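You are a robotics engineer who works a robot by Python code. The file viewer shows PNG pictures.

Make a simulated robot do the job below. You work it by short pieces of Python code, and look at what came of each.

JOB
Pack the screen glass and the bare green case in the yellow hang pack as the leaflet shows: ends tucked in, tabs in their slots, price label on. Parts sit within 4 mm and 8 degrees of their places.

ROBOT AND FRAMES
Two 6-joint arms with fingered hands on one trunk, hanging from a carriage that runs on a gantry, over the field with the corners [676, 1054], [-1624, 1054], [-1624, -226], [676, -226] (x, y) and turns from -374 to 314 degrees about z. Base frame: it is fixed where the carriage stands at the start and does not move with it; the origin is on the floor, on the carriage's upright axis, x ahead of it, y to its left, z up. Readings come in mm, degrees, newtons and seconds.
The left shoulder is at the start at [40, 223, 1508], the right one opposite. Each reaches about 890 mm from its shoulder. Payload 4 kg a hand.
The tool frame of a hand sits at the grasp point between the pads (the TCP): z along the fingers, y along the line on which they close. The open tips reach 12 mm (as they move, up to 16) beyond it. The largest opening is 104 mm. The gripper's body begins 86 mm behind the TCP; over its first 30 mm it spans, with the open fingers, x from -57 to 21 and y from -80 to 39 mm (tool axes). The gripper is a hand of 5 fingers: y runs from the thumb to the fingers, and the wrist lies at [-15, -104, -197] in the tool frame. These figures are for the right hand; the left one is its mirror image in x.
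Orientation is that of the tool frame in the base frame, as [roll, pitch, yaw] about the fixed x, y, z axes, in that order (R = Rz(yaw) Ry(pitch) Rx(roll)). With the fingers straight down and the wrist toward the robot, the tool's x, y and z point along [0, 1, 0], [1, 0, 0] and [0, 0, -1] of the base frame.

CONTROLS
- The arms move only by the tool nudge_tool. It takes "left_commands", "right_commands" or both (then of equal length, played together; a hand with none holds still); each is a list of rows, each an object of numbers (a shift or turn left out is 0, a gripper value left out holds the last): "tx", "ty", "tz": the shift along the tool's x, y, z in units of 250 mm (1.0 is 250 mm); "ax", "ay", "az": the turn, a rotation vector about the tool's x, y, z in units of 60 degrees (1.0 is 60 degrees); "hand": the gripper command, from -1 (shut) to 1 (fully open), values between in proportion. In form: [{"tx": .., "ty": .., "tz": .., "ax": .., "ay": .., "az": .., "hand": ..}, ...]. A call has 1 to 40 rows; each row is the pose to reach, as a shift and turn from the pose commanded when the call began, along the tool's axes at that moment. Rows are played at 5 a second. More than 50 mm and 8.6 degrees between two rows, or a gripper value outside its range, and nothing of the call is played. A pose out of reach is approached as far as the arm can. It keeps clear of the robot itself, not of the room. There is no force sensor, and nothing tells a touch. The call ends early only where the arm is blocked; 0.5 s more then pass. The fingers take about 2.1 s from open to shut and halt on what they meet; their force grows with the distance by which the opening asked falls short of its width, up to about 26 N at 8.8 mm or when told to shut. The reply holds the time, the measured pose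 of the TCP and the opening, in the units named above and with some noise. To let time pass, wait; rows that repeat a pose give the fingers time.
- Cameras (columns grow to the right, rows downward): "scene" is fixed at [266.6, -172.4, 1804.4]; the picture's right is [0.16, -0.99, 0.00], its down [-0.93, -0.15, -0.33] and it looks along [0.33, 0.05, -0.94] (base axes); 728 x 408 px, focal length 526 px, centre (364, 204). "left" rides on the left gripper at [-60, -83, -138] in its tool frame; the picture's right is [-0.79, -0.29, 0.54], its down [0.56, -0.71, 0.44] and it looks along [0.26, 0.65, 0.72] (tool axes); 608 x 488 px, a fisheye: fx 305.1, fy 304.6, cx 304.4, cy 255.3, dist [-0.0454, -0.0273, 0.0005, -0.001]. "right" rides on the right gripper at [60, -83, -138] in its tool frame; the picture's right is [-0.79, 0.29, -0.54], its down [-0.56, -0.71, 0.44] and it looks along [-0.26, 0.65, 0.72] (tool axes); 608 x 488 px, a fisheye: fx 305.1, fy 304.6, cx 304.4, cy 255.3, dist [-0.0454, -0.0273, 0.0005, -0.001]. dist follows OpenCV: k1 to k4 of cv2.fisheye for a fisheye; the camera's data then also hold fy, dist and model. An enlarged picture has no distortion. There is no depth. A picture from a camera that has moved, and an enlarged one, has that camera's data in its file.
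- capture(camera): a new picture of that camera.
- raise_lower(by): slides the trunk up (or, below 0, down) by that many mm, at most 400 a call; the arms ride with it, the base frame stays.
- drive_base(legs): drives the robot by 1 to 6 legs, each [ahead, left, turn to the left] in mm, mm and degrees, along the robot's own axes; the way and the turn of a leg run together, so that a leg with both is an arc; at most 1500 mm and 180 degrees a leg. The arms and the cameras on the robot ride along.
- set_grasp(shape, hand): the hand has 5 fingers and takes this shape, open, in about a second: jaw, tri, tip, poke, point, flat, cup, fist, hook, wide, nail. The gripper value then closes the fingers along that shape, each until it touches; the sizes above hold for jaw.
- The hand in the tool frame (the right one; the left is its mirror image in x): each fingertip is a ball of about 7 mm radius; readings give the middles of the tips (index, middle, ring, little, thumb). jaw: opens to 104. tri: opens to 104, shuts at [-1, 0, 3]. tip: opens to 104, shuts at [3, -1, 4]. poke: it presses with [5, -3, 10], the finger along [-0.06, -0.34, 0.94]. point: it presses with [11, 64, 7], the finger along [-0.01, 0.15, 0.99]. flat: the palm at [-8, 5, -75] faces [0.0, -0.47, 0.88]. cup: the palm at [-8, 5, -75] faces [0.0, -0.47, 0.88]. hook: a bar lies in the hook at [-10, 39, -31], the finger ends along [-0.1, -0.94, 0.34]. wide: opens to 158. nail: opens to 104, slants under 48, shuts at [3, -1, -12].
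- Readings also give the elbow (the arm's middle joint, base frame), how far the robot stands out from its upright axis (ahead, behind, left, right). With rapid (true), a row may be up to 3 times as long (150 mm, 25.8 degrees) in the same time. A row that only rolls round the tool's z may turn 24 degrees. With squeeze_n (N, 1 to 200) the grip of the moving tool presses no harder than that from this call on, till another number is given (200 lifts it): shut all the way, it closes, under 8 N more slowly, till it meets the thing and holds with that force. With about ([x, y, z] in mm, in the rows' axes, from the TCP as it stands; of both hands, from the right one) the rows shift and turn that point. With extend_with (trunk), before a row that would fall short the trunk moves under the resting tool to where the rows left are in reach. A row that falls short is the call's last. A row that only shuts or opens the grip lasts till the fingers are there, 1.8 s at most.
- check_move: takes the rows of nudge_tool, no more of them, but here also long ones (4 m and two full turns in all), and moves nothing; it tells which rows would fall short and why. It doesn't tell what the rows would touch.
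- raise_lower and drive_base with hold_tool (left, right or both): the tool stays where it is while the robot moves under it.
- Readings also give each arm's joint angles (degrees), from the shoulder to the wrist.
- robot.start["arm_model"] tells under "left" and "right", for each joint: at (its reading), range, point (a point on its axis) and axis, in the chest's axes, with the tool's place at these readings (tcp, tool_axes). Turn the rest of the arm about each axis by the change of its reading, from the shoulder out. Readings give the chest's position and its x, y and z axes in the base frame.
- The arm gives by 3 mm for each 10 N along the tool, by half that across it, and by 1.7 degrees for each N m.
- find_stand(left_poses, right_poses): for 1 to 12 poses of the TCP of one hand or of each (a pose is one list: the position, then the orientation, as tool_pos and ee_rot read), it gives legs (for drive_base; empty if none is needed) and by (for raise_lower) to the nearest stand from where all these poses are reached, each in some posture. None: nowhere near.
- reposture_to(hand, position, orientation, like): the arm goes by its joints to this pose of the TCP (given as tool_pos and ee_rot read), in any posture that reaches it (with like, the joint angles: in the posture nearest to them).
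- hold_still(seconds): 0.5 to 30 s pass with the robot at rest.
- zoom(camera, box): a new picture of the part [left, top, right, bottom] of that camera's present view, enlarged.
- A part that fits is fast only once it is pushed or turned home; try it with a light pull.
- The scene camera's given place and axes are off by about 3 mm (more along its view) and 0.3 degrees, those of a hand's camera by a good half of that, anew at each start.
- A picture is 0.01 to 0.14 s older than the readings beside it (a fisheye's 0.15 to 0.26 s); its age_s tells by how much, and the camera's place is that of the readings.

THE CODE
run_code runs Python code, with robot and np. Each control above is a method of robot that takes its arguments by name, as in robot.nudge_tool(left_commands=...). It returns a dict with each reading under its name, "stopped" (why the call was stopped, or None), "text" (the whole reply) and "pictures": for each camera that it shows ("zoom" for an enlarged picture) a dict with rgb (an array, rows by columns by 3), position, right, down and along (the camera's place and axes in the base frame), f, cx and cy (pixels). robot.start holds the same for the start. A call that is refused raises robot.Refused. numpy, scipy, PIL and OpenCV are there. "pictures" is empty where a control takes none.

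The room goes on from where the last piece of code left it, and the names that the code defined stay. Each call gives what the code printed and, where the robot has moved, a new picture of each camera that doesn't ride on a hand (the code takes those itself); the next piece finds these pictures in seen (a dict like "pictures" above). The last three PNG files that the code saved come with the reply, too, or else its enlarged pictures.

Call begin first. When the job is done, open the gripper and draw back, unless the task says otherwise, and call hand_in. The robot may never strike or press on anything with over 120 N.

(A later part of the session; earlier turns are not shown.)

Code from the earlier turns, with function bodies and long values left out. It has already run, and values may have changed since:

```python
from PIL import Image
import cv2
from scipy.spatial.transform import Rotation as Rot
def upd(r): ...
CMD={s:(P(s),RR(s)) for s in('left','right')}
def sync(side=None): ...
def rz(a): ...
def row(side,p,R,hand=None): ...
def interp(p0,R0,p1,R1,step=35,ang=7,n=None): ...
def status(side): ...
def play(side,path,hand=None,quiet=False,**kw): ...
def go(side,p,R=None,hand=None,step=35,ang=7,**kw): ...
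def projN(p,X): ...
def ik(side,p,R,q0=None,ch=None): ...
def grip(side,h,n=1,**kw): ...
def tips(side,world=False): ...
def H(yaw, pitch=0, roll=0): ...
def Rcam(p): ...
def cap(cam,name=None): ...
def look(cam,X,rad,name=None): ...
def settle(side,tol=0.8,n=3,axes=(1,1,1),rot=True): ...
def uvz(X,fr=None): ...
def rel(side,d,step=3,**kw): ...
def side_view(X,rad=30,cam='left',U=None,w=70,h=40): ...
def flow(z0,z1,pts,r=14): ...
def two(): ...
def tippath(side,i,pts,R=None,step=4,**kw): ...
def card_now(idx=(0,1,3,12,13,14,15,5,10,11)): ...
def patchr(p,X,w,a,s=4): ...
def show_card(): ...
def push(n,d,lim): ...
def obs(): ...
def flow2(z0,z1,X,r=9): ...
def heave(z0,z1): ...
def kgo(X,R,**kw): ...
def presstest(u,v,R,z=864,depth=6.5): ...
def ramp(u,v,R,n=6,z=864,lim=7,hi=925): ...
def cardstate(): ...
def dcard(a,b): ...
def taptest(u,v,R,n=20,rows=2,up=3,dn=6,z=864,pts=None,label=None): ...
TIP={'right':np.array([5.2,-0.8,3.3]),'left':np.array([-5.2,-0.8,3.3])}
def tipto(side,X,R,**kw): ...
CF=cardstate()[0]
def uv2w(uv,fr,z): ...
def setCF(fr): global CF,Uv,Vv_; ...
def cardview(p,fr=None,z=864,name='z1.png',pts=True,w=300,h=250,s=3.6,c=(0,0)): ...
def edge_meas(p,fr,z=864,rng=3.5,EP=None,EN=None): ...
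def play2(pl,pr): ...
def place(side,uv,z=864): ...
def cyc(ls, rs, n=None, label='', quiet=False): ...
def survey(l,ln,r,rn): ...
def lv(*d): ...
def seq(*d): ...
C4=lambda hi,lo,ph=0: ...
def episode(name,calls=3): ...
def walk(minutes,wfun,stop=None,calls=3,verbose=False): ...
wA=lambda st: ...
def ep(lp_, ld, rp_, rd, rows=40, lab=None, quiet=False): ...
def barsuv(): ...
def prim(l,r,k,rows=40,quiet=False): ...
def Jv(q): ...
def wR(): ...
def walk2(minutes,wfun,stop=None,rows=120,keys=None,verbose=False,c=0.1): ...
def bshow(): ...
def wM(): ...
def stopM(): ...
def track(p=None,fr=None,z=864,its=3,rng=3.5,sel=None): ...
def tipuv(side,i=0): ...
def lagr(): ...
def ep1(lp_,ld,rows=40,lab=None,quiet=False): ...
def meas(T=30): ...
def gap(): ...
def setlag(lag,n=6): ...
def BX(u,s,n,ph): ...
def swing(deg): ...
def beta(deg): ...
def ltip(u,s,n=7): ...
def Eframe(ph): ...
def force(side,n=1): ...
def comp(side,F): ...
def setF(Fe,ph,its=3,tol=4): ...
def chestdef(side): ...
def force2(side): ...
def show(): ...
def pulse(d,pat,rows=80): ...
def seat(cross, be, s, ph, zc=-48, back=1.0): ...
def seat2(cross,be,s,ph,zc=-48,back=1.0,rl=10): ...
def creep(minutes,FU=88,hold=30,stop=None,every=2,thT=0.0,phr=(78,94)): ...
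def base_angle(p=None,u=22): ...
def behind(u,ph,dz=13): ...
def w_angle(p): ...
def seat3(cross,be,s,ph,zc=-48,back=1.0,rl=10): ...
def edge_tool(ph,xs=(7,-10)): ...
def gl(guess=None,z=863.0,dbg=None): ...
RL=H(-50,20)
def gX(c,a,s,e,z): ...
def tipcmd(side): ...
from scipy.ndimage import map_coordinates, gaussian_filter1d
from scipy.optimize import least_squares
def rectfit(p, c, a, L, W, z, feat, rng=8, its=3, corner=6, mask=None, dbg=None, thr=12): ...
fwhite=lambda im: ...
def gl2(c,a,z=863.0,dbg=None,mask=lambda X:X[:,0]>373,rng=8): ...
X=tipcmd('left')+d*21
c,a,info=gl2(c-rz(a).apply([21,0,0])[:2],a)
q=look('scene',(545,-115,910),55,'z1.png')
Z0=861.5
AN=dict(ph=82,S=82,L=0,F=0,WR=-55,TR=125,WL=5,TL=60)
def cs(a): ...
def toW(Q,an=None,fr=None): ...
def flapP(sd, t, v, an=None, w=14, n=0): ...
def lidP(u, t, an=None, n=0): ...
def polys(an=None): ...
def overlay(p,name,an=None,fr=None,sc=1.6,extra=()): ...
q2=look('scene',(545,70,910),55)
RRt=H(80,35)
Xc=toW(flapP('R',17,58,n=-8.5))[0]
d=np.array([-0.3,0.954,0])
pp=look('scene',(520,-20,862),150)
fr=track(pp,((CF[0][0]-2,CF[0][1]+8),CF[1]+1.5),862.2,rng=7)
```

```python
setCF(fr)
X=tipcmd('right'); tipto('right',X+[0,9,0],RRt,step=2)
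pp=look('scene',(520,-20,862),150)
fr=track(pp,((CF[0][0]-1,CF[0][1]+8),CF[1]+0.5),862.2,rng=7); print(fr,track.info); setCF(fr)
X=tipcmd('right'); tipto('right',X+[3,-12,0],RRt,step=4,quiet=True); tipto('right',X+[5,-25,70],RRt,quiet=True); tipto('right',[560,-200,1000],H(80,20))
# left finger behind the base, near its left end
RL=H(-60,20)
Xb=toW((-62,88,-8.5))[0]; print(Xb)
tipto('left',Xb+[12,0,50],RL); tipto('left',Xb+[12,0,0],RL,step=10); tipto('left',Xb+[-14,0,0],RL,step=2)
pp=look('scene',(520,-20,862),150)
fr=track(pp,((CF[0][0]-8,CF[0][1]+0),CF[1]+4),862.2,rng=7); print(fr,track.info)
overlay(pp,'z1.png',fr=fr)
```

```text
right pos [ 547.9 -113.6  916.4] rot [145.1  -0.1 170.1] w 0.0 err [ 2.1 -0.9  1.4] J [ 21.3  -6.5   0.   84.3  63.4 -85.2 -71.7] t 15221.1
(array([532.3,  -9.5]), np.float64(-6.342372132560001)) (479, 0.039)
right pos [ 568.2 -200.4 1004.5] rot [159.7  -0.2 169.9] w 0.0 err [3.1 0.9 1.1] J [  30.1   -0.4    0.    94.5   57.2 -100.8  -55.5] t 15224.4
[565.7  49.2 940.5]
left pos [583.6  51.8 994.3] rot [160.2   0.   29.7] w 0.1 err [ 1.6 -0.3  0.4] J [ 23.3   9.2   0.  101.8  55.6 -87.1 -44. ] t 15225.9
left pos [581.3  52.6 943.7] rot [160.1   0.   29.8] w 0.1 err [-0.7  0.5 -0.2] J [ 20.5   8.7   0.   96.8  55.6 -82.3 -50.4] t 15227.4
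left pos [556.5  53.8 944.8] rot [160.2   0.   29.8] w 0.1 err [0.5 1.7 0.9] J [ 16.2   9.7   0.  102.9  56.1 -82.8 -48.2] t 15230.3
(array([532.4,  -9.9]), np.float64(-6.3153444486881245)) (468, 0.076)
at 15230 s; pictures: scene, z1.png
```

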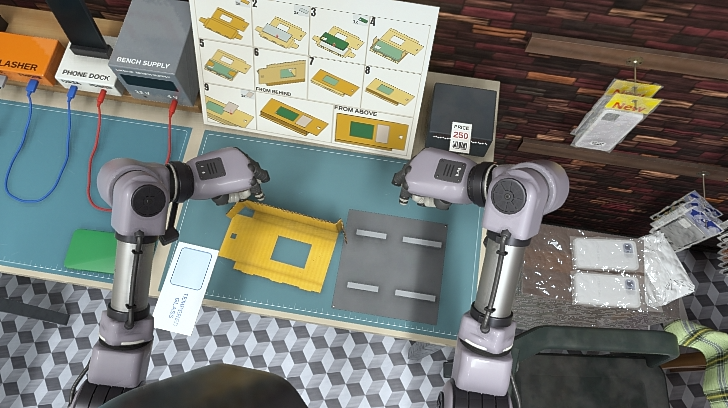

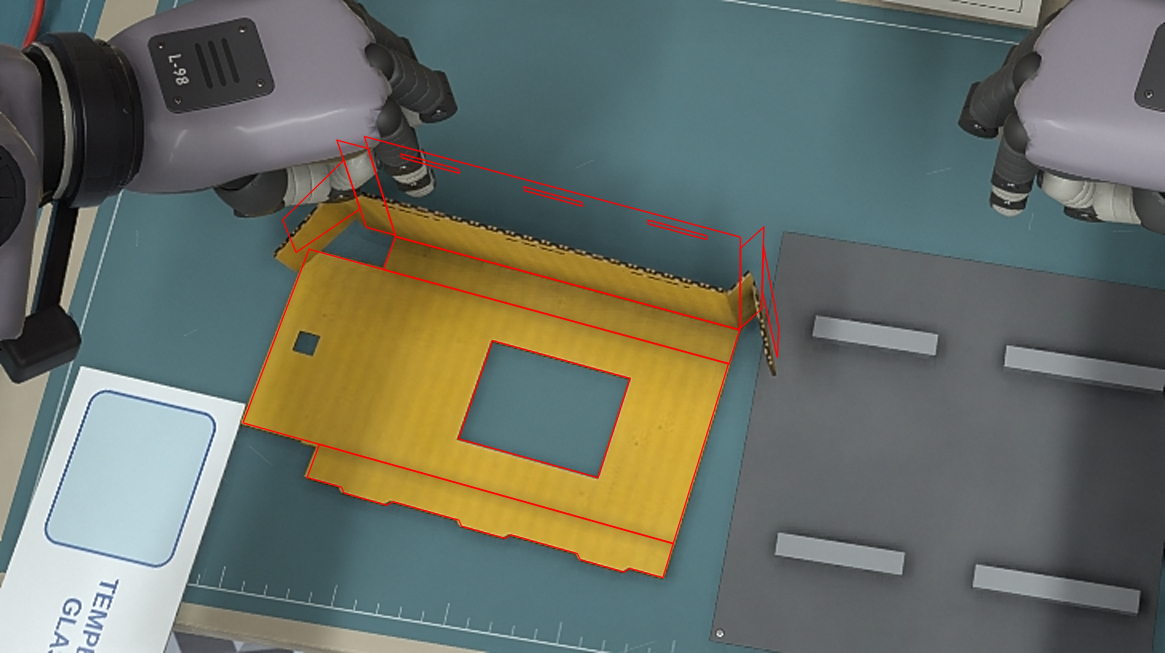

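```python
setCF(fr)
tipto('left',Xb+[12,0,0],RL,step=4,quiet=True); tipto('left',Xb+[12,10,50],RL,quiet=True); tipto('left',[540,170,1010],RL)
pp=look('scene',(520,-20,862),150); fr=track(pp,CF,862.2); setCF(fr); print(fr,base_angle(pp))
RRt=H(84,22)
def anp(**k): d=dict(AN); d.update(k); return d
ph0=base_angle(pp)[0]
X0=toW((24,88,18),anp(ph=ph0))[0]
tipto('right',X0+[0,0,45],RRt); tipto('right',X0,RRt,step=10)
for ph in np.arange(ph0,49,-3): 
    pass
pts=[toW((24,88,7.75),anp(ph=ph))[0] for ph in np.arange(ph0,49,-2.5)]
p0,R0=CMD['right']; path=[]
for X in pts:
    p1=X-RRt.apply(TIP['right']); path+=interp(p0,RRt,p1,RRt,4,5); p0=p1
play('right',path)
pp=look('scene',(540,-20,890),150); overlay(pp,'z1.png',anp(ph=50))
```

```text
left pos [ 543.5  172.3 1014.2] rot [160.2  -0.1  29.8] w 0.1 err [-0.8 -0.6  0.8] J [ 16.9  35.9   0.  105.3  80.9 -78.1 -43.2] t 15234.3
(array([532.2, -10.6]), np.float64(-6.100327115246398)) (np.float64(82.5), np.float64(48.8))
t: 15235.3
left_tool_pos: [543.7, 171.1, 1014.5]
left_ee_rot: [160.2, -0.1, 29.8]
left_grip_width: 0.1
left_shape: poke
left_fingertips: [[-5.0, 0.2, 2.9], [10.4, -4.3, -47.3], [26.5, -6.5, -54.6], [41.2, -9.2, -62.7], [-6.3, -2.9, -41.0]]
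left_joint angles: [17.0, 35.8, 0.0, 105.3, 80.8, -78.2, -43.2]
left_elbow: [164.5, 312.5, 1066.8]
right_tool_pos: [549.1, -108.7, 997.4]
right_ee_rot: [159.3, -0.3, 172.6]
right_grip_width: 0.0
right_shape: poke
right_fingertips: [[4.7, -0.3, 2.5], [-10.0, -4.0, -47.4], [-26.2, -7.0, -56.1], [-42.1, -8.6, -62.0], [5.8, -3.5, -40.4]]
right_joint angles: [28.2, -15.1, 0.0, 94.2, 43.7, -102.1, -59.0]
right_elbow: [238.1, -245.2, 1050.2]
right hand out of reach, approached as far as the arm can: row 3 (row 3: the arm would meet the robot's body; short by 9.0 mm and 0.0 degrees)
right joints allow a turn about the tool's z of: [0.0, -30.0]
trunk travel left (down, up): [-501.0, 299.0]
robot x, y, heading: [14.8, -115.8, 0.0]
stands out: [596.0, 94.0, 495.0, 291.0]
chest position: [14.6, -112.8, 1327.4]
chest axes: [[1.0, -0.0011, 0.0001], [0.0011, 1.0, -0.0003], [-0.0001, 0.0003, 1.0]]
t: 15235.5
left_tool_pos: [542.2, 172.5, 1012.9]
left_ee_rot: [160.2, -0.1, 29.8]
left_grip_width: 0.1
left_shape: poke
left_fingertips: [[-5.0, 0.2, 2.9], [10.4, -4.3, -47.3], [26.5, -6.5, -54.6], [41.2, -9.2, -62.7], [-6.3, -2.9, -41.0]]
left_joint angles: [17.0, 35.8, 0.0, 105.3, 80.8, -78.2, -43.2]
left_elbow: [164.5, 312.5, 1066.8]
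right_tool_pos: [548.9, -108.3, 997.6]
right_ee_rot: [159.2, -0.3, 172.6]
right_grip_width: 0.0
right_shape: poke
right_fingertips: [[4.7, -0.3, 2.5], [-10.0, -4.0, -47.4], [-26.2, -7.0, -56.1], [-42.1, -8.6, -62.0], [5.8, -3.5, -40.4]]
right_joint angles: [28.2, -15.1, 0.0, 94.2, 43.7, -102.1, -58.9]
right_elbow: [238.1, -245.2, 1050.2]
right hand out of reach, approached as far as the arm can: row 1 (row 1: the arm would meet the robot's body; short by 10.0 mm and 0.0 degrees)
right joints allow a turn about the tool's z of: [0.0, -30.0]
trunk travel left (down, up): [-501.0, 299.0]
robot x, y, heading: [14.8, -115.8, 0.0]
stands out: [596.0, 94.0, 496.0, 291.0]
chest position: [14.4, -112.3, 1327.4]
chest axes: [[1.0, -0.001, 0.0], [0.001, 1.0, 0.0002], [0.0, -0.0002, 1.0]]
t: 15236.3
left_tool_pos: [542.1, 172.4, 1012.8]
left_ee_rot: [160.2, -0.1, 29.8]
left_grip_width: 0.1
left_shape: poke
left_fingertips: [[-5.0, 0.2, 2.9], [10.4, -4.3, -47.3], [26.5, -6.5, -54.6], [41.2, -9.2, -62.7], [-6.3, -2.9, -41.0]]
left_joint angles: [17.0, 35.8, 0.0, 105.3, 80.8, -78.2, -43.2]
left_elbow: [165.1, 312.7, 1070.2]
right_tool_pos: [547.5, -105.2, 993.3]
right_ee_rot: [157.7, 0.1, 173.9]
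right_grip_width: 0.0
right_shape: poke
right_fingertips: [[4.7, -0.3, 2.5], [-10.0, -4.0, -47.4], [-26.2, -7.0, -56.1], [-42.1, -8.6, -62.0], [5.8, -3.5, -40.4]]
right_joint angles: [27.8, -14.8, 0.0, 93.4, 45.5, -101.3, -60.6]
right_elbow: [236.4, -247.9, 1048.3]
right hand out of reach, approached as far as the arm can: row 3 (row 3: the arm would meet the robot's body; short by 3.0 mm and 0.0 degrees)
right joints allow a turn about the tool's z of: [0.0, -30.0]
trunk travel left (down, up): [-501.0, 299.0]
robot x, y, heading: [14.8, -115.8, 0.0]
stands out: [593.0, 94.0, 496.0, 291.0]
chest position: [14.4, -112.4, 1327.4]
chest axes: [[1.0, -0.001, 0.0], [0.001, 1.0, 0.0001], [0.0, -0.0001, 1.0]]
at 15236 s; pictures: scene, z1.png
```

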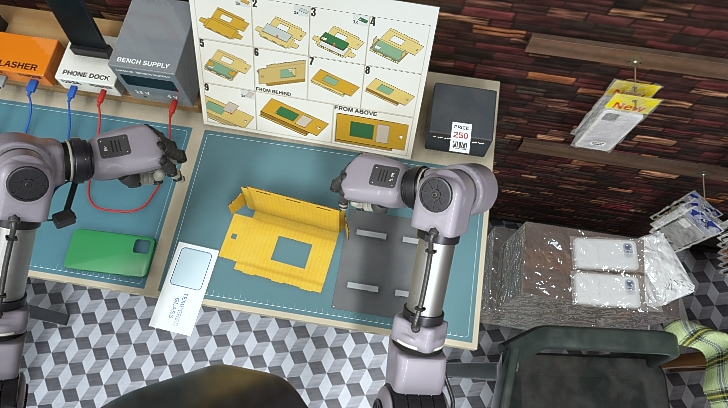

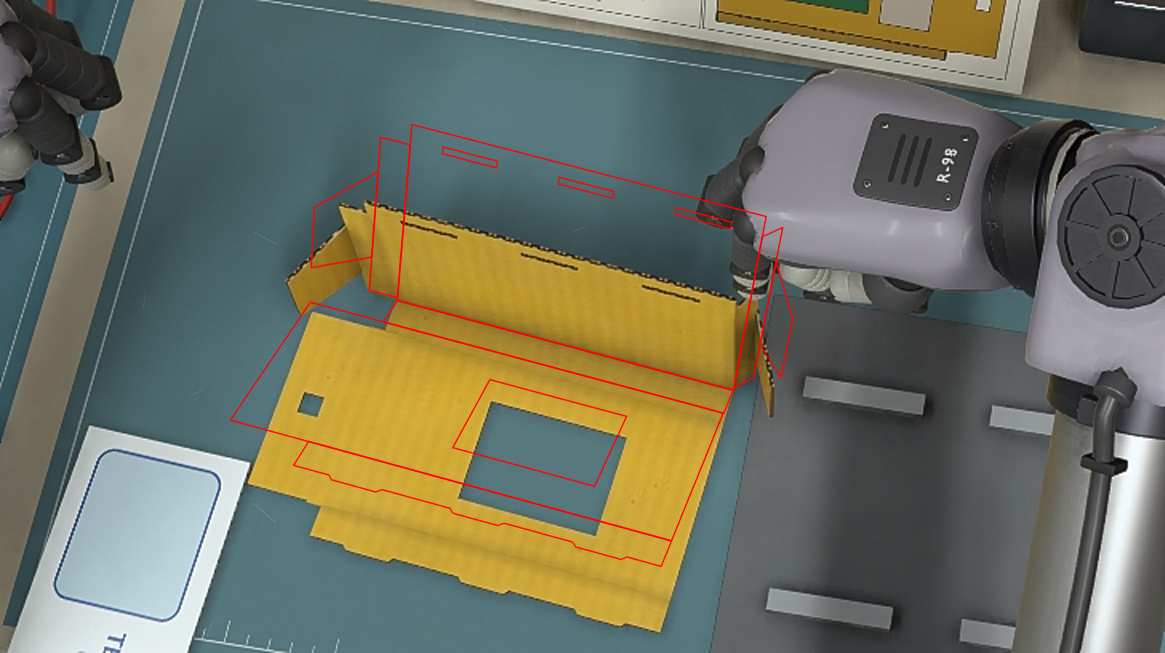

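```python
class Stop(Exception): pass
def why(r): return [l for l in r['text'].split('\n') if 'short' in l or 'reach' in l or 'block' in l or 'stop' in l.lower()]
def play(side,path,hand=None,quiet=False,**kw):
    for i in range(0,len(path),40):
        ch=path[i:i+40]
        rows=[row(side,q[0],q[1],q[2] if len(q)>2 else hand) for q in ch]
        r=upd(robot.nudge_tool(**{side+'_commands':rows},**kw))
        CMD[side]=(np.array(ch[-1][0],float),ch[-1][1])
        if r.get('stopped') or 'short' in r['text']:
            sync(side); status(side); raise Stop(str(why(r)))
    if not quiet: status(side)
    return True
def drive(dx,dy,dth=0):
    r=upd(robot.drive_base(legs=[[dx,dy,dth]])); sync(); print([l for l in r['text'].split('\n') if l.startswith('robot x') or l.startswith('chest p')],why(r)); status('left'); status('right')
def reach(side,X,R,ch=None,tip=True):
    q,e=ik(side,np.array(X,float)-(R.apply(TIP[side]) if tip else 0),R,ch=ch); return q.round(0).astype(int).tolist(),round(e,1)
go('right',[550,-200,1020],H(80,22))
ch=(np.array([30,10,1327.4]),Rot.identity())
for X in [(540,-40,950),(620,-40,900),(590,-115,890),(480,-40,870)]:
    print(X,reach('right',X,H(84,22),ch),reach('right',X,H(84,0),ch))
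for X in [(590,-50,870),(590,0,870),(590,50,870),(480,30,870)]:
    print(X,reach('left',X,H(-80,22),ch),reach('left',X,H(-80,40),ch))
```

```text
right pos [ 549.1 -199.8 1018.4] rot [157.9  -0.2 170. ] w 0.0 err [-0.9  0.2 -1.6] J [  27.5    0.5    0.   100.8   60.2 -101.6  -51.8] t 15237.4
(540, -40, 950) ([23, -5, 0, 96, 54, -100, -63], 0.0) ([28, -19, 0, 93, 21, -111, -67], 0.0)
(620, -40, 900) ([37, -4, 0, 63, 55, -89, -77], 0.0) ([40, -13, 0, 63, 26, -94, -72], 0.0)
(590, -115, 890) ([31, 5, 0, 72, 63, -93, -77], 0.0) ([33, -5, 0, 75, 33, -100, -73], 0.0)
(480, -40, 870) ([11, -6, 0, 98, 53, -95, -71], 0.0) ([14, -20, 0, 97, 17, -105, -74], 0.0)
(590, -50, 870) ([30, -17, 0, 66, 42, -80, -75], 0.0) ([30, -10, 0, 60, 68, -75, -87], 0.0)
(590, 0, 870) ([29, -11, 0, 70, 47, -83, -75], 0.0) ([29, -4, 0, 62, 73, -79, -86], 0.0)
(590, 50, 870) ([29, -5, 0, 72, 52, -86, -75], 0.0) ([29, 1, 0, 62, 78, -81, -87], 0.0)
(480, 30, 870) ([9, -12, 0, 100, 46, -93, -70], 0.0) ([7, -2, 0, 93, 74, -83, -77], 0.0)
at 15237 s; pictures: scene
```

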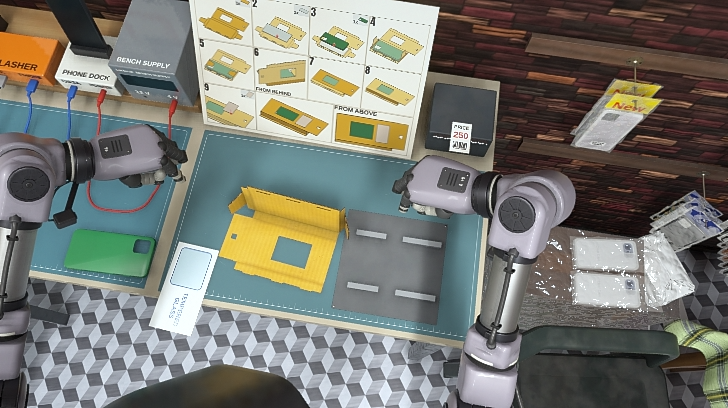

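```python
go('right',[535,-270,1020],H(80,25),quiet=True); go('left',[525,110,1030],H(-70,30),quiet=True)
drive(15,105)
RRt=H(84,30)
pp=look('scene',(520,-20,862),150); fr=track(pp,CF,862.2); setCF(fr); ph0=base_angle(pp)[0]; print(fr,ph0)
X0=toW((28,88,18),anp(ph=ph0))[0]; print(reach('right',X0+[0,0,45],RRt))
tipto('right',X0+[0,0,45],RRt); tipto('right',X0,RRt,step=10)
def tpath(side,pts,R=None,step=4,**kw):
    p0,R0=CMD[side]; path=[]
    for q in pts:
        X,Rq=q if isinstance(q,tuple) else (q,R if R is not None else R0)
        p1=np.array(X,float)-Rq.apply(TIP[side]); path+=interp(p0,R0,p1,Rq,step,5); p0,R0=p1,Rq
    return play(side,path,**kw)
tpath('right',[toW((28,88,7.75),anp(ph=ph))[0] for ph in np.arange(ph0,49,-2.5)],RRt)
pp=look('scene',(540,-20,890),150); overlay(pp,'z1.png',anp(ph=50))
```

```text
['robot x, y, heading: [30.0, -11.1, -0.3]', 'chest position: [30.0, -7.6, 1328.0]'] []
left pos [ 538.6  214.3 1028.5] rot [150.2   0.   19.9] w 0.1 err [0. 0. 0.] J [ 15.9  32.5   0.  107.4  90.6 -78.  -49.3] t 15240.9
right pos [ 552.2 -164.  1019.7] rot [154.9   0.1 169.9] w 0.0 err [0. 0. 0.] J [ 24.6  15.2   0.  101.8  76.7 -95.9 -52.2] t 15240.9
(array([532.2, -10.6]), np.float64(-6.100615965591981)) 82.5
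([21, -5, 0, 101, 63, -98, -58], 0.0)
right pos [535.  -40.6 992.3] rot [150.1  -0.1 174.1] w 0.0 err [ 1.  -0.7 -0.1] J [ 21.4  -4.6   0.  101.1  62.8 -98.5 -58.2] t 15242.2
right pos [534.2 -41.  947.1] rot [150.1  -0.1 174. ] w 0.0 err [ 0.2 -1.1 -0.3] J [ 19.4  -4.5   0.   95.7  62.3 -95.  -64.8] t 15243.7
right pos [588.9 -45.1 931.9] rot [150.1  -0.1 174. ] w 0.0 err [1.8 0.5 0.1] J [ 29.   -2.9   0.   78.3  63.5 -91.  -71.5] t 15247.3
at 15247 s; pictures: scene, z1.png
```

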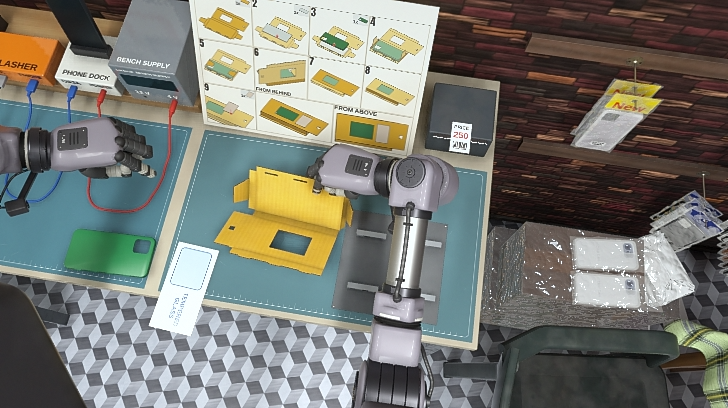

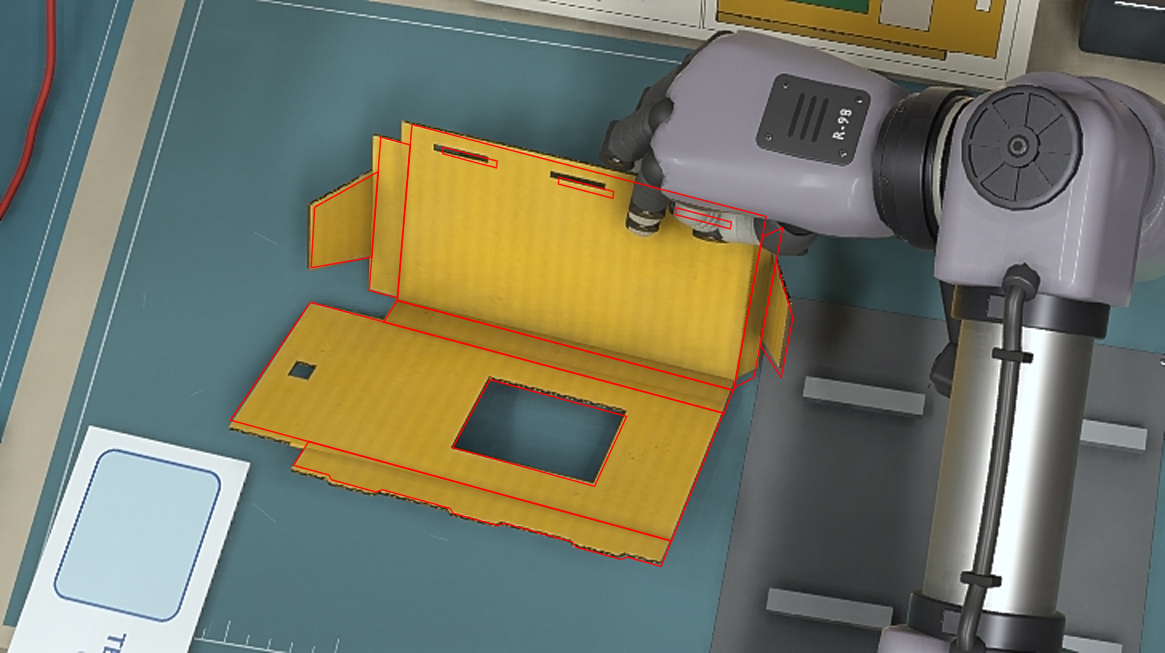

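```python
tpath('right',[toW((28,88,7.75),anp(ph=ph))[0] for ph in np.arange(48,17,-2)],RRt,step=3)
X=tipcmd('right'); tipto('right',X+[0,0,30],RRt,step=6,quiet=True); tipto('right',[600,-200,1000],RRt)
pp=look('scene',(560,-10,890),150); AN.update(ph=0); overlay(pp,'z1.png')
pr=cap('right','r.png')
```

```text
right pos [617.  -48.9 895.7] rot [150.1  -0.1 174. ] w 0.0 err [ 1.5 -0.3 -1.5] J [ 35.6  -2.    0.   61.1  64.6 -86.3 -81.2] t 15250.7
right pos [ 605.6 -202.8 1002.4] rot [150.1  -0.1 174. ] w 0.0 err [ 0.5 -1.3 -0.9] J [ 35.8  17.7   0.   76.8  83.7 -97.5 -68. ] t 15253.6
at 15254 s; pictures: scene, z1.png, r.png
```

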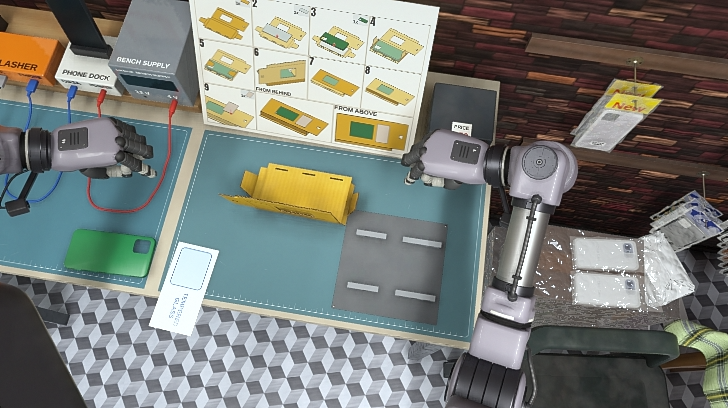

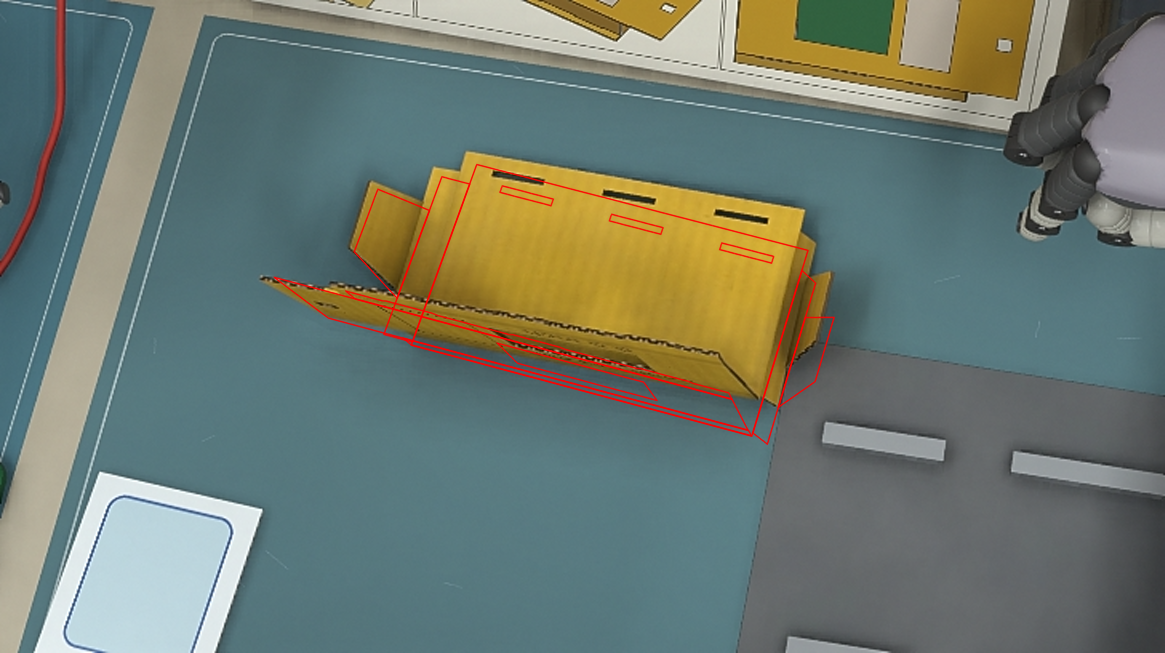

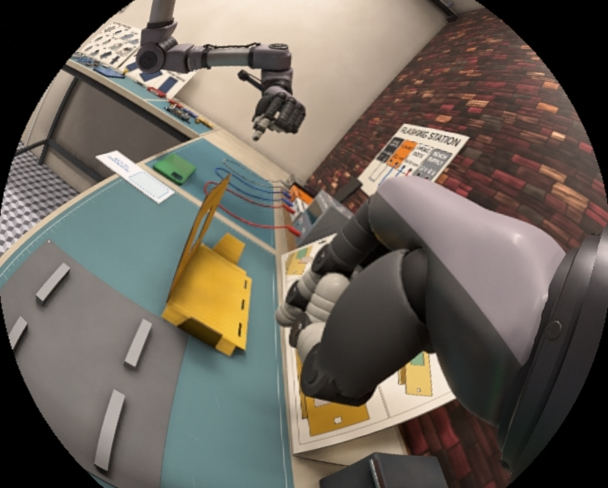

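```python
from scipy.ndimage import distance_transform_edt
def toW(Q,an=None,fr=None):
    an=AN if an is None else an; o,a=CF if fr is None else fr
    Q=np.atleast_2d(np.array(Q,float)); c,s=cs(an['ph'])
    v=7+(Q[:,1]-7)*c-Q[:,2]*s; z=(Q[:,1]-7)*s+Q[:,2]*c
    c,s=cs(an.get('tilt',0)); u=-86+(Q[:,0]+86)*c-z*s; z=(Q[:,0]+86)*s+z*c
    return rz(a).apply(np.c_[v,-u,z])+[o[0],o[1],Z0+an.get('dz',0)]
def yel(im):
    im=im.astype(int); return (im[...,0]>im[...,2]+38)&(im[...,0]>im[...,1]-2)&(im[...,2]<0.55*im[...,0])&(im[...,1]>0.55*im[...,0])
def fitcard(ps,keys,an=None,fr=None,its=4,skip=(),sc0=6,prior=0.03):
    an=dict(AN if an is None else an); fr=CF if fr is None else fr
    SD=[]
    for p in ps:
        m=yel(p['rgb']); m=cv2.morphologyEx(m.astype(np.uint8),cv2.MORPH_CLOSE,np.ones((3,3),np.uint8))>0
        SD.append(np.where(m,0.5-distance_transform_edt(m),distance_transform_edt(~m)-0.5))
    def unpack(x):
        d=dict(an); f=[fr[0][0],fr[0][1],fr[1]]
        for k,val in zip(keys,x):
            if k in('x','y','a'): f['xya'.index(k)]+=val
            else: d[k]=d.get(k,0)+val
        return d,(np.array(f[:2]),f[2])
    def samples(d,f):
        out=[]
        for k,Q in polys(d).items():
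            if k.startswith('slot') or k in skip: continue
            X=toW(Q,d,f); n=14 if k in('B','L','win') else (8 if k!='F' else 3)
            out+=[np.linspace(X[i],X[(i+1)%len(X)],n+2)[1:-1] for i in range(len(X))]
        return np.concatenate(out)
    x=np.zeros(len(keys))
    for it in range(its):
        d,f=unpack(x); X=samples(d,f); sels=[]; mm=[]
        for p in ps:
            M=np.zeros(p['rgb'].shape[:2],np.uint8); PL=polys(d)
            def fill(M,k,val):
                W=toW(PL[k],d,f); W=np.concatenate([np.linspace(W[i],W[(i+1)%len(W)],6) for i in range(len(W))]); cv2.fillPoly(M,[np.round(projN(p,W)).astype(np.int32)],val)
            fill(M,'L',1); fill(M,'win',0)
            for k in PL:
                if k not in('L','win') and not k.startswith('slot'): fill(M,k,1)
            D=distance_transform_edt(M); m=projN(p,X); h,w=M.shape
            ins=(m[:,0]>2)&(m[:,0]<w-3)&(m[:,1]>2)&(m[:,1]<h-3)
            sels.append(ins&(map_coordinates(D,[m[:,1],m[:,0]],order=0,mode='nearest')<2.3))
            mm.append(np.linalg.norm(X.mean(0)-p['position'])/p['f'])
        def res(x):
            X=samples(*unpack(x)); r=[]
            for p,sd,s,k in zip(ps,SD,sels,mm):
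                m=projN(p,X[s]); r.append(map_coordinates(sd,[m[:,1],m[:,0]],order=1,mode='nearest')*k+0.3)
            return np.r_[np.concatenate(r),x*prior]
        s=least_squares(res,x,loss='cauchy',f_scale=max(0.6,sc0/2.2**it),diff_step=None,x_scale=1.0,max_nfev=25,jac=lambda x:np.stack([(res(x+e*.25)-res(x-e*.25))/.5 for e in np.eye(len(x))],1)); x=s.x
    d,f=unpack(x); r=res(x); print('fit',f[0].round(1),round(f[1],2),{k:round(float(v),1) for k,v in d.items()},'n',len(r),'med',np.median(np.abs(r)).round(2))
    return d,f
AN['tilt']=4
q=look('right',(590,-40,890),130)
d,f=fitcard([pp,q],['x','y','a','tilt','S','L','F','WR','TR','WL','TL'],fr=((540,-8),-2.5))
overlay(pp,'z1.png',d,f); overlay(q,'z2.png',d,f)
```

```text
fit [542.2 -10.7] -2.85 {'ph': 0.0, 'S': 78.5, 'L': 1.9, 'F': -0.9, 'WR': -54.3, 'TR': 117.1, 'WL': 6.1, 'TL': 59.3, 'tilt': 4.4} n 434 med 0.3
at 15254 s; pictures: z1.png, z2.png
```

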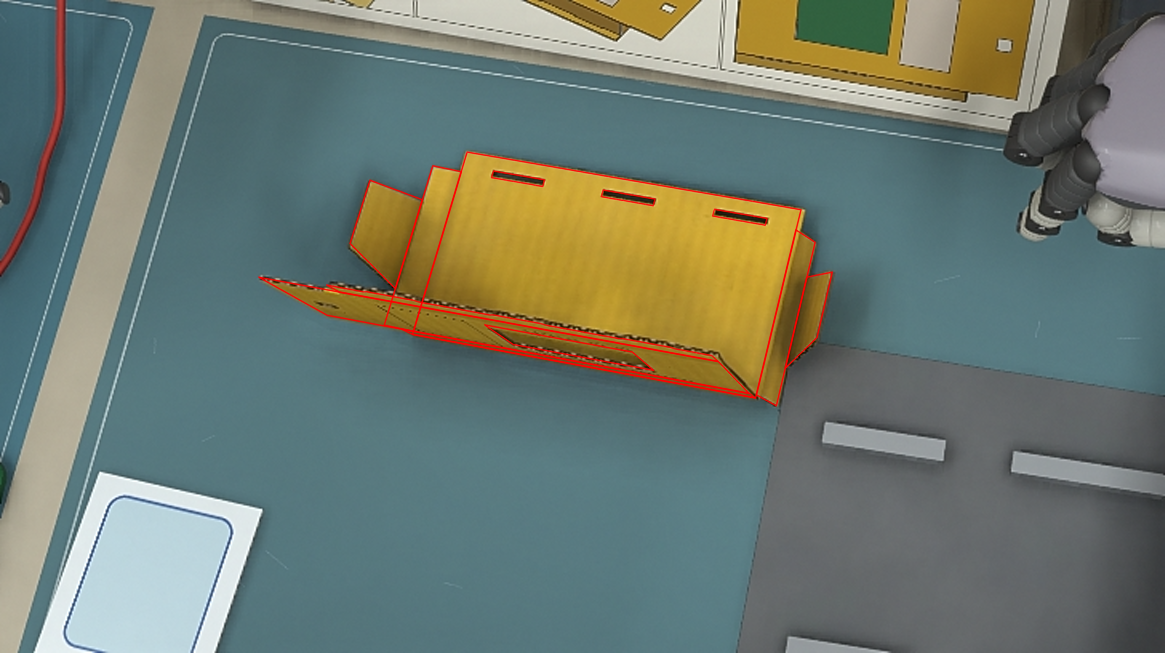

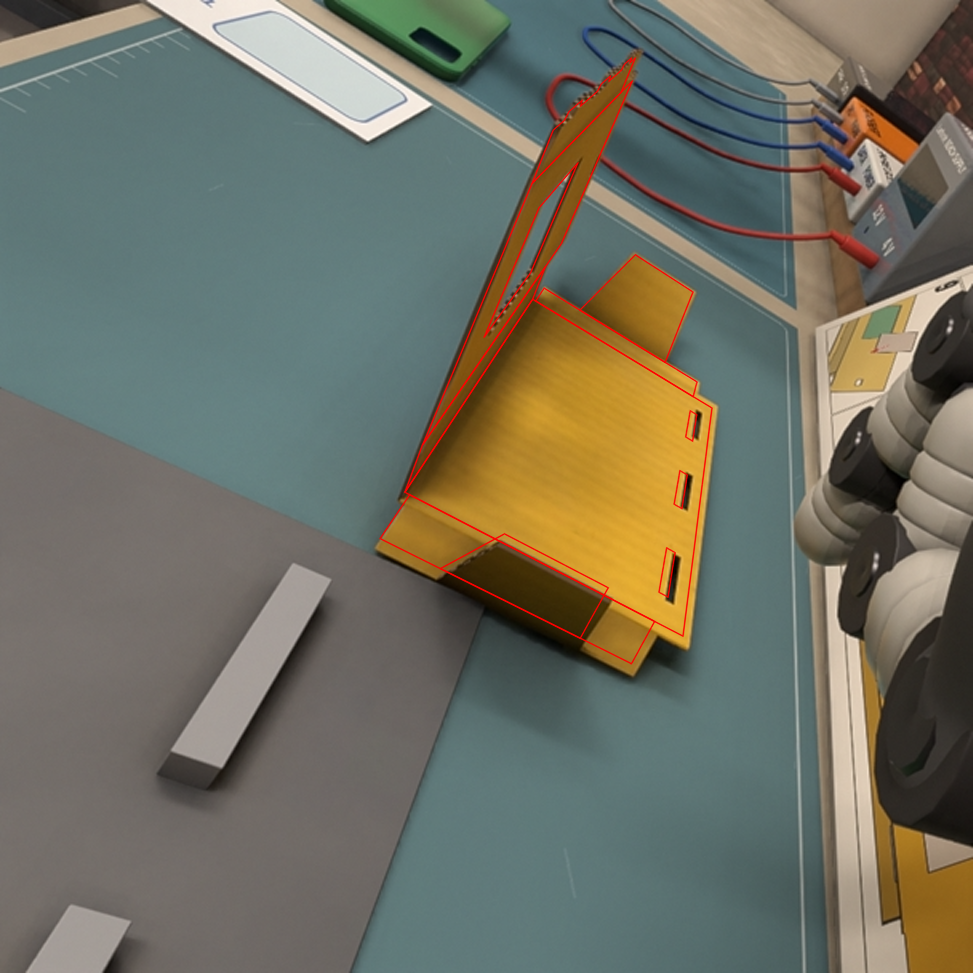

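```python
AN.update(d); setCF(f)
RRt=H(87,24)
X0=toW((55,58,7.4))[0]; print(X0)
tipto('right',X0+[0,0,60],RRt); tipto('right',X0+[0,0,4],RRt,step=12); settle('right')
pts=[]
for W in np.arange(54,-1,-6):
    h=14*np.sin(np.radians(W)); sh=14*(np.cos(np.radians(W))-np.cos(np.radians(54)))
    pts.append([X0[0],X0[1]+sh,868.8+h*141/164.5-1.5*(54-W)/54])
tpath('right',pts,RRt,step=1.2); print(force('right',2))
pp=look('scene',(560,-10,890),150); d,f=fitcard([pp],['x','y','a','S','WL','TL'],an=anp(tilt=0,WR=0,TR=110),fr=((CF[0][0],CF[0][1]+4),CF[1]),skip=('WR','TR')); overlay(pp,'z1.png',d,f)
q=look('right',toW((85,50,10))[0],70); overlay(q,'z2.png',d,f)
```

```text
[597.4 -67.6 879.6]
right pos [606.8 -70.7 941.8] rot [155.8   0.1 177. ] w 0.0 err [ 4.2 -2.2 -1.1] J [ 34.9  -1.9   0.   73.4  59.9 -95.8 -72.3] t 15255.0
right pos [602.6 -68.7 884.3] rot [155.7   0.  177. ] w 0.0 err [-0.  -0.2 -2.6] J [ 34.6  -1.9   0.   63.7  59.4 -90.7 -80.9] t 15256.3
right pos [603.7 -60.5 874. ] rot [155.8   0.  177. ] w 0.0 err [1.1 2.2 3.4] J [ 35.2  -2.6   0.   60.3  58.8 -89.  -83.1] t 15261.6
[ -7.4 -17.7 -16. ]
fit [542.8  -4.1] -2.76 {'ph': 0.0, 'S': 79.6, 'L': 1.9, 'F': -0.9, 'WR': 0.0, 'TR': 110.0, 'WL': -1.5, 'TL': 70.1, 'tilt': 0.0} n 129 med 0.27
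at 15262 s; pictures: scene, z1.png, z2.png
```

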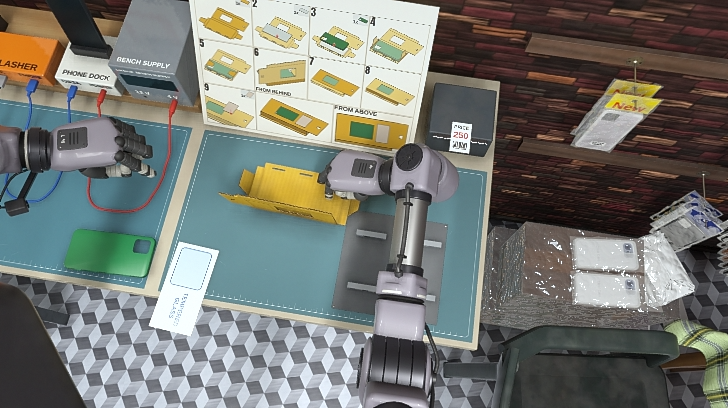

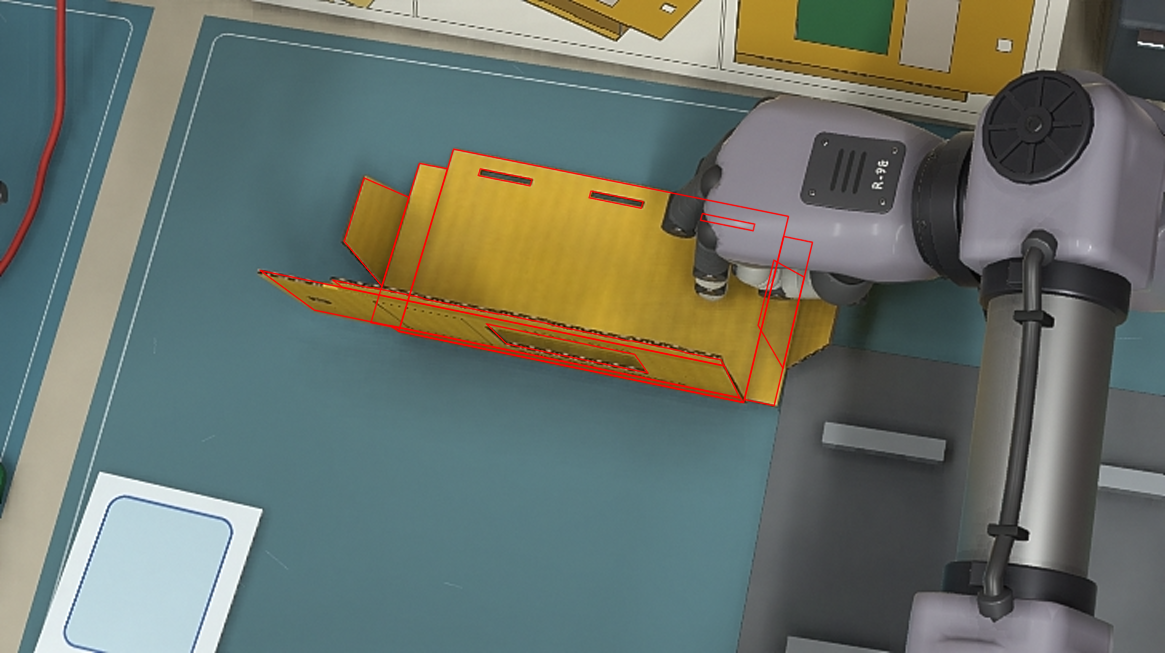

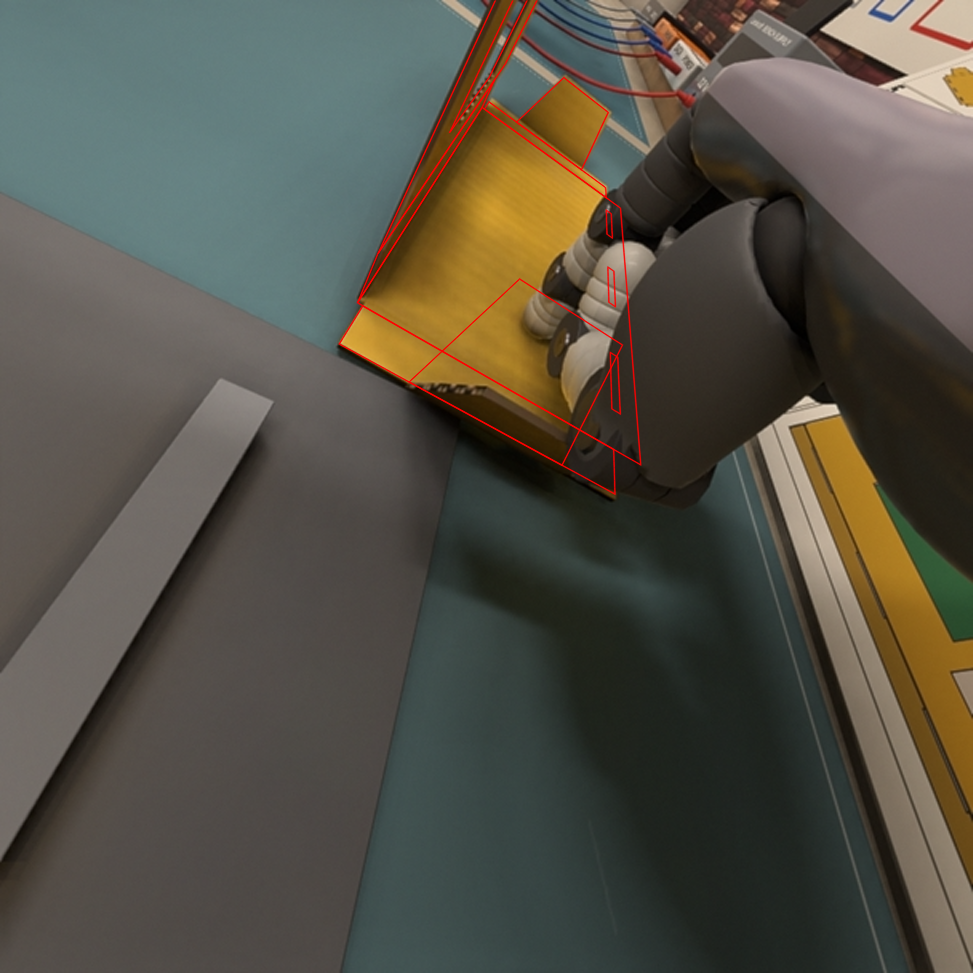

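```python
AN.update(d); AN.update(TR=50); setCF(f); print(tips('right',True)[0])
RL=H(-78,25)
seq=[(80,107,20),(80,107,8),(65,105,7.6),(50,100,7.6),(42,85,7.6),(34,68,7.6),(26,52,7.6),(18,38,7.6),(10,29,7.6),(4,25,7.6),(0,24,7.4)]
def lidX(u,t,A,n): return toW(lidP(u,t,anp(S=A,L=0,F=0),n))[0]
for s_ in (seq[0],seq[4],seq[-1]): print(reach('left',lidX(-52,s_[1],s_[0],s_[2]),RL))
X0=lidX(-52,107,80,20)
tipto('left',X0+[0,0,50],RL); tipto('left',X0,RL,step=12)
tpath('left',[lidX(-52,t,A,n) for A,t,n in seq[1:7]],RL,step=4)
pp=look('scene',(530,-10,890),150); overlay(pp,'z1.png',anp(S=26,L=0))
pl=cap('left','l.png')
```

```text
[599.  -59.5 871.7]
([22, -3, 0, 99, 57, -95, -57], 0.0)
([11, -3, 0, 107, 57, -94, -61], 0.0)
([15, -3, 0, 90, 57, -87, -70], 0.0)
left pos [ 556.9   47.8 1025.9] rot [155.2   0.1  12.2] w 0.1 err [-1.4 -1.4  2.2] J [ 25.   -3.7   0.  104.5  57.1 -99.8 -50.1] t 15263.7
left pos [559.5  48.2 974.5] rot [155.2   0.1  12.2] w 0.1 err [ 1.2 -1.   0.8] J [ 22.3  -3.6   0.   98.8  56.3 -95.3 -57.3] t 15265.0
left pos [515.3  51.  896.6] rot [155.2   0.1  12.2] w 0.1 err [ 1.4 -0.3  2.1] J [ 12.4  -3.1   0.   98.6  56.5 -90.1 -66. ] t 15272.1
at 15272 s; pictures: scene, z1.png, l.png
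```

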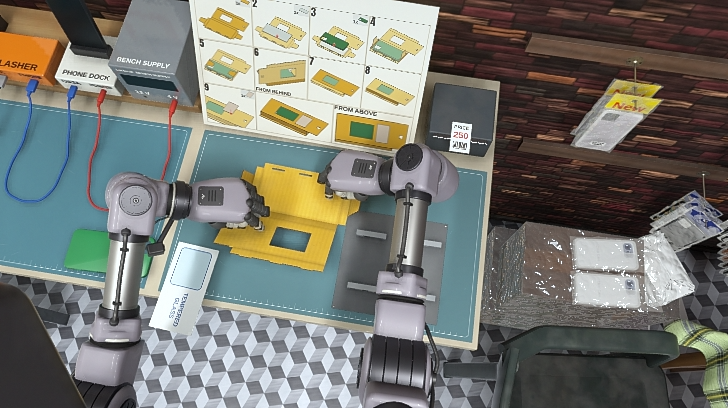

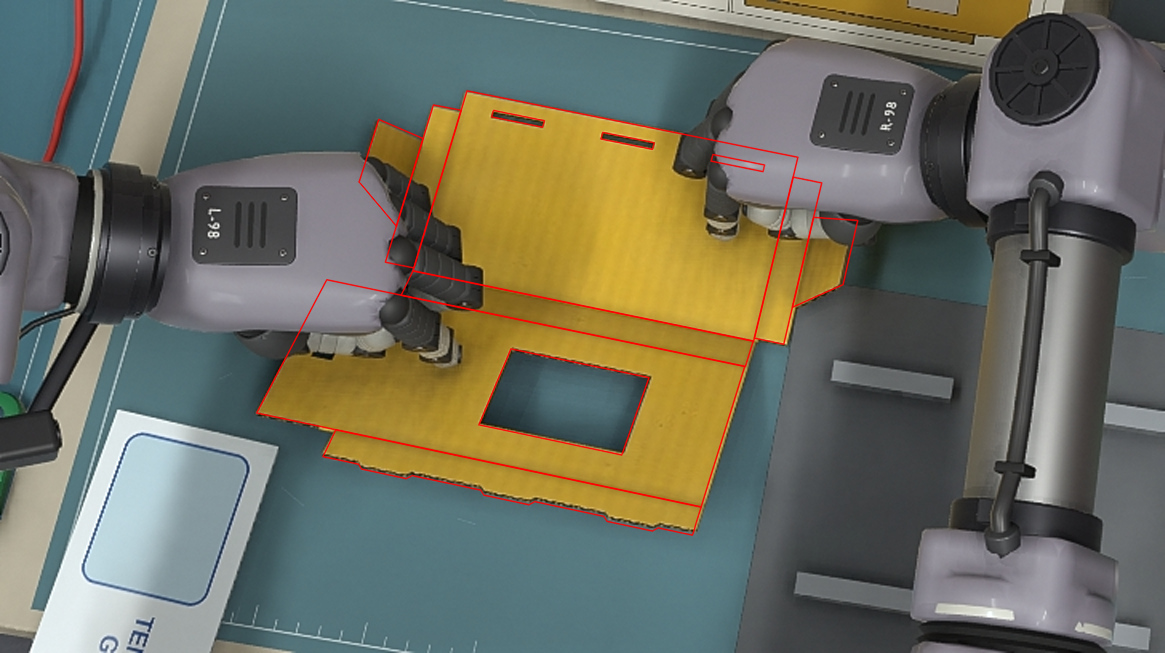

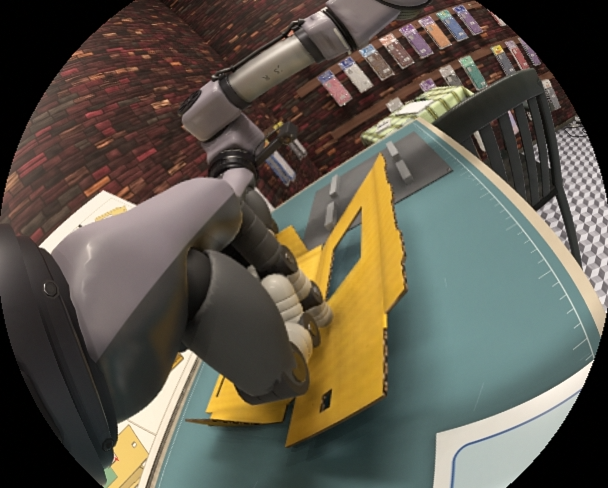

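```python
tpath('left',[lidX(-52,t,A,n) for A,t,n in seq[7:]],RL,step=3)
X=tipcmd('left'); tipto('left',X+[0,0,-1.5],RL,step=1); upd(robot.hold_still(seconds=2)); print(force('left'),tips('left',True)[0])
pp=look('scene',(530,-10,870),150); overlay(pp,'z1.png',anp(S=0,L=0))
tpath('left',[lidX(-52,t,A,n) for A,t,n in [(10,29,9),(22,45,9),(34,68,9),(45,90,9),(55,105,12)]],RL,step=4)
X=tipcmd('left'); tipto('left',X+[25,20,45],RL)
pp=look('scene',(530,-10,880),150); d,f=fitcard([pp],['x','y','a','S','WL','TL'],an=anp(S=35,L=0),skip=('WR','TR'),sc0=10); overlay(pp,'z2.png',d,f)
pr=cap('right','r.png')
```

```text
left pos [533.9  50.9 873.3] rot [155.2   0.1  12.2] w 0.1 err [0.6 0.5 1.1] J [ 15.6  -2.8   0.   90.3  56.8 -87.1 -70.2] t 15275.0
left pos [535.4  51.1 873.5] rot [155.1   0.   12.2] w 0.1 err [2.1 0.7 2.8] J [ 15.6  -2.9   0.   90.   56.8 -86.9 -70.4] t 15275.9
[-14.7   3.   -7.4] [529.   56.9 869.2]
left pos [507.8  51.9 958.8] rot [155.2   0.   12.2] w 0.1 err [0.9 0.2 1.1] J [ 13.4  -3.5   0.  108.7  56.4 -96.3 -56.7] t 15283.7
left pos [ 530.4   70.  1002.4] rot [155.2   0.1  12.2] w 0.1 err [-1.5 -1.7 -0.3] J [ 19.3   0.7   0.  108.9  61.1 -98.2 -50.7] t 15284.7
fit [540.3  -5.2] -2.05 {'ph': 0.0, 'S': 14.2, 'L': 0.0, 'F': -0.9, 'WR': 0.0, 'TR': 50.0, 'WL': -2.0, 'TL': 91.4, 'tilt': 0.0} n 215 med 0.28
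at 15285 s; pictures: scene, z1.png, z2.png, r.png
```

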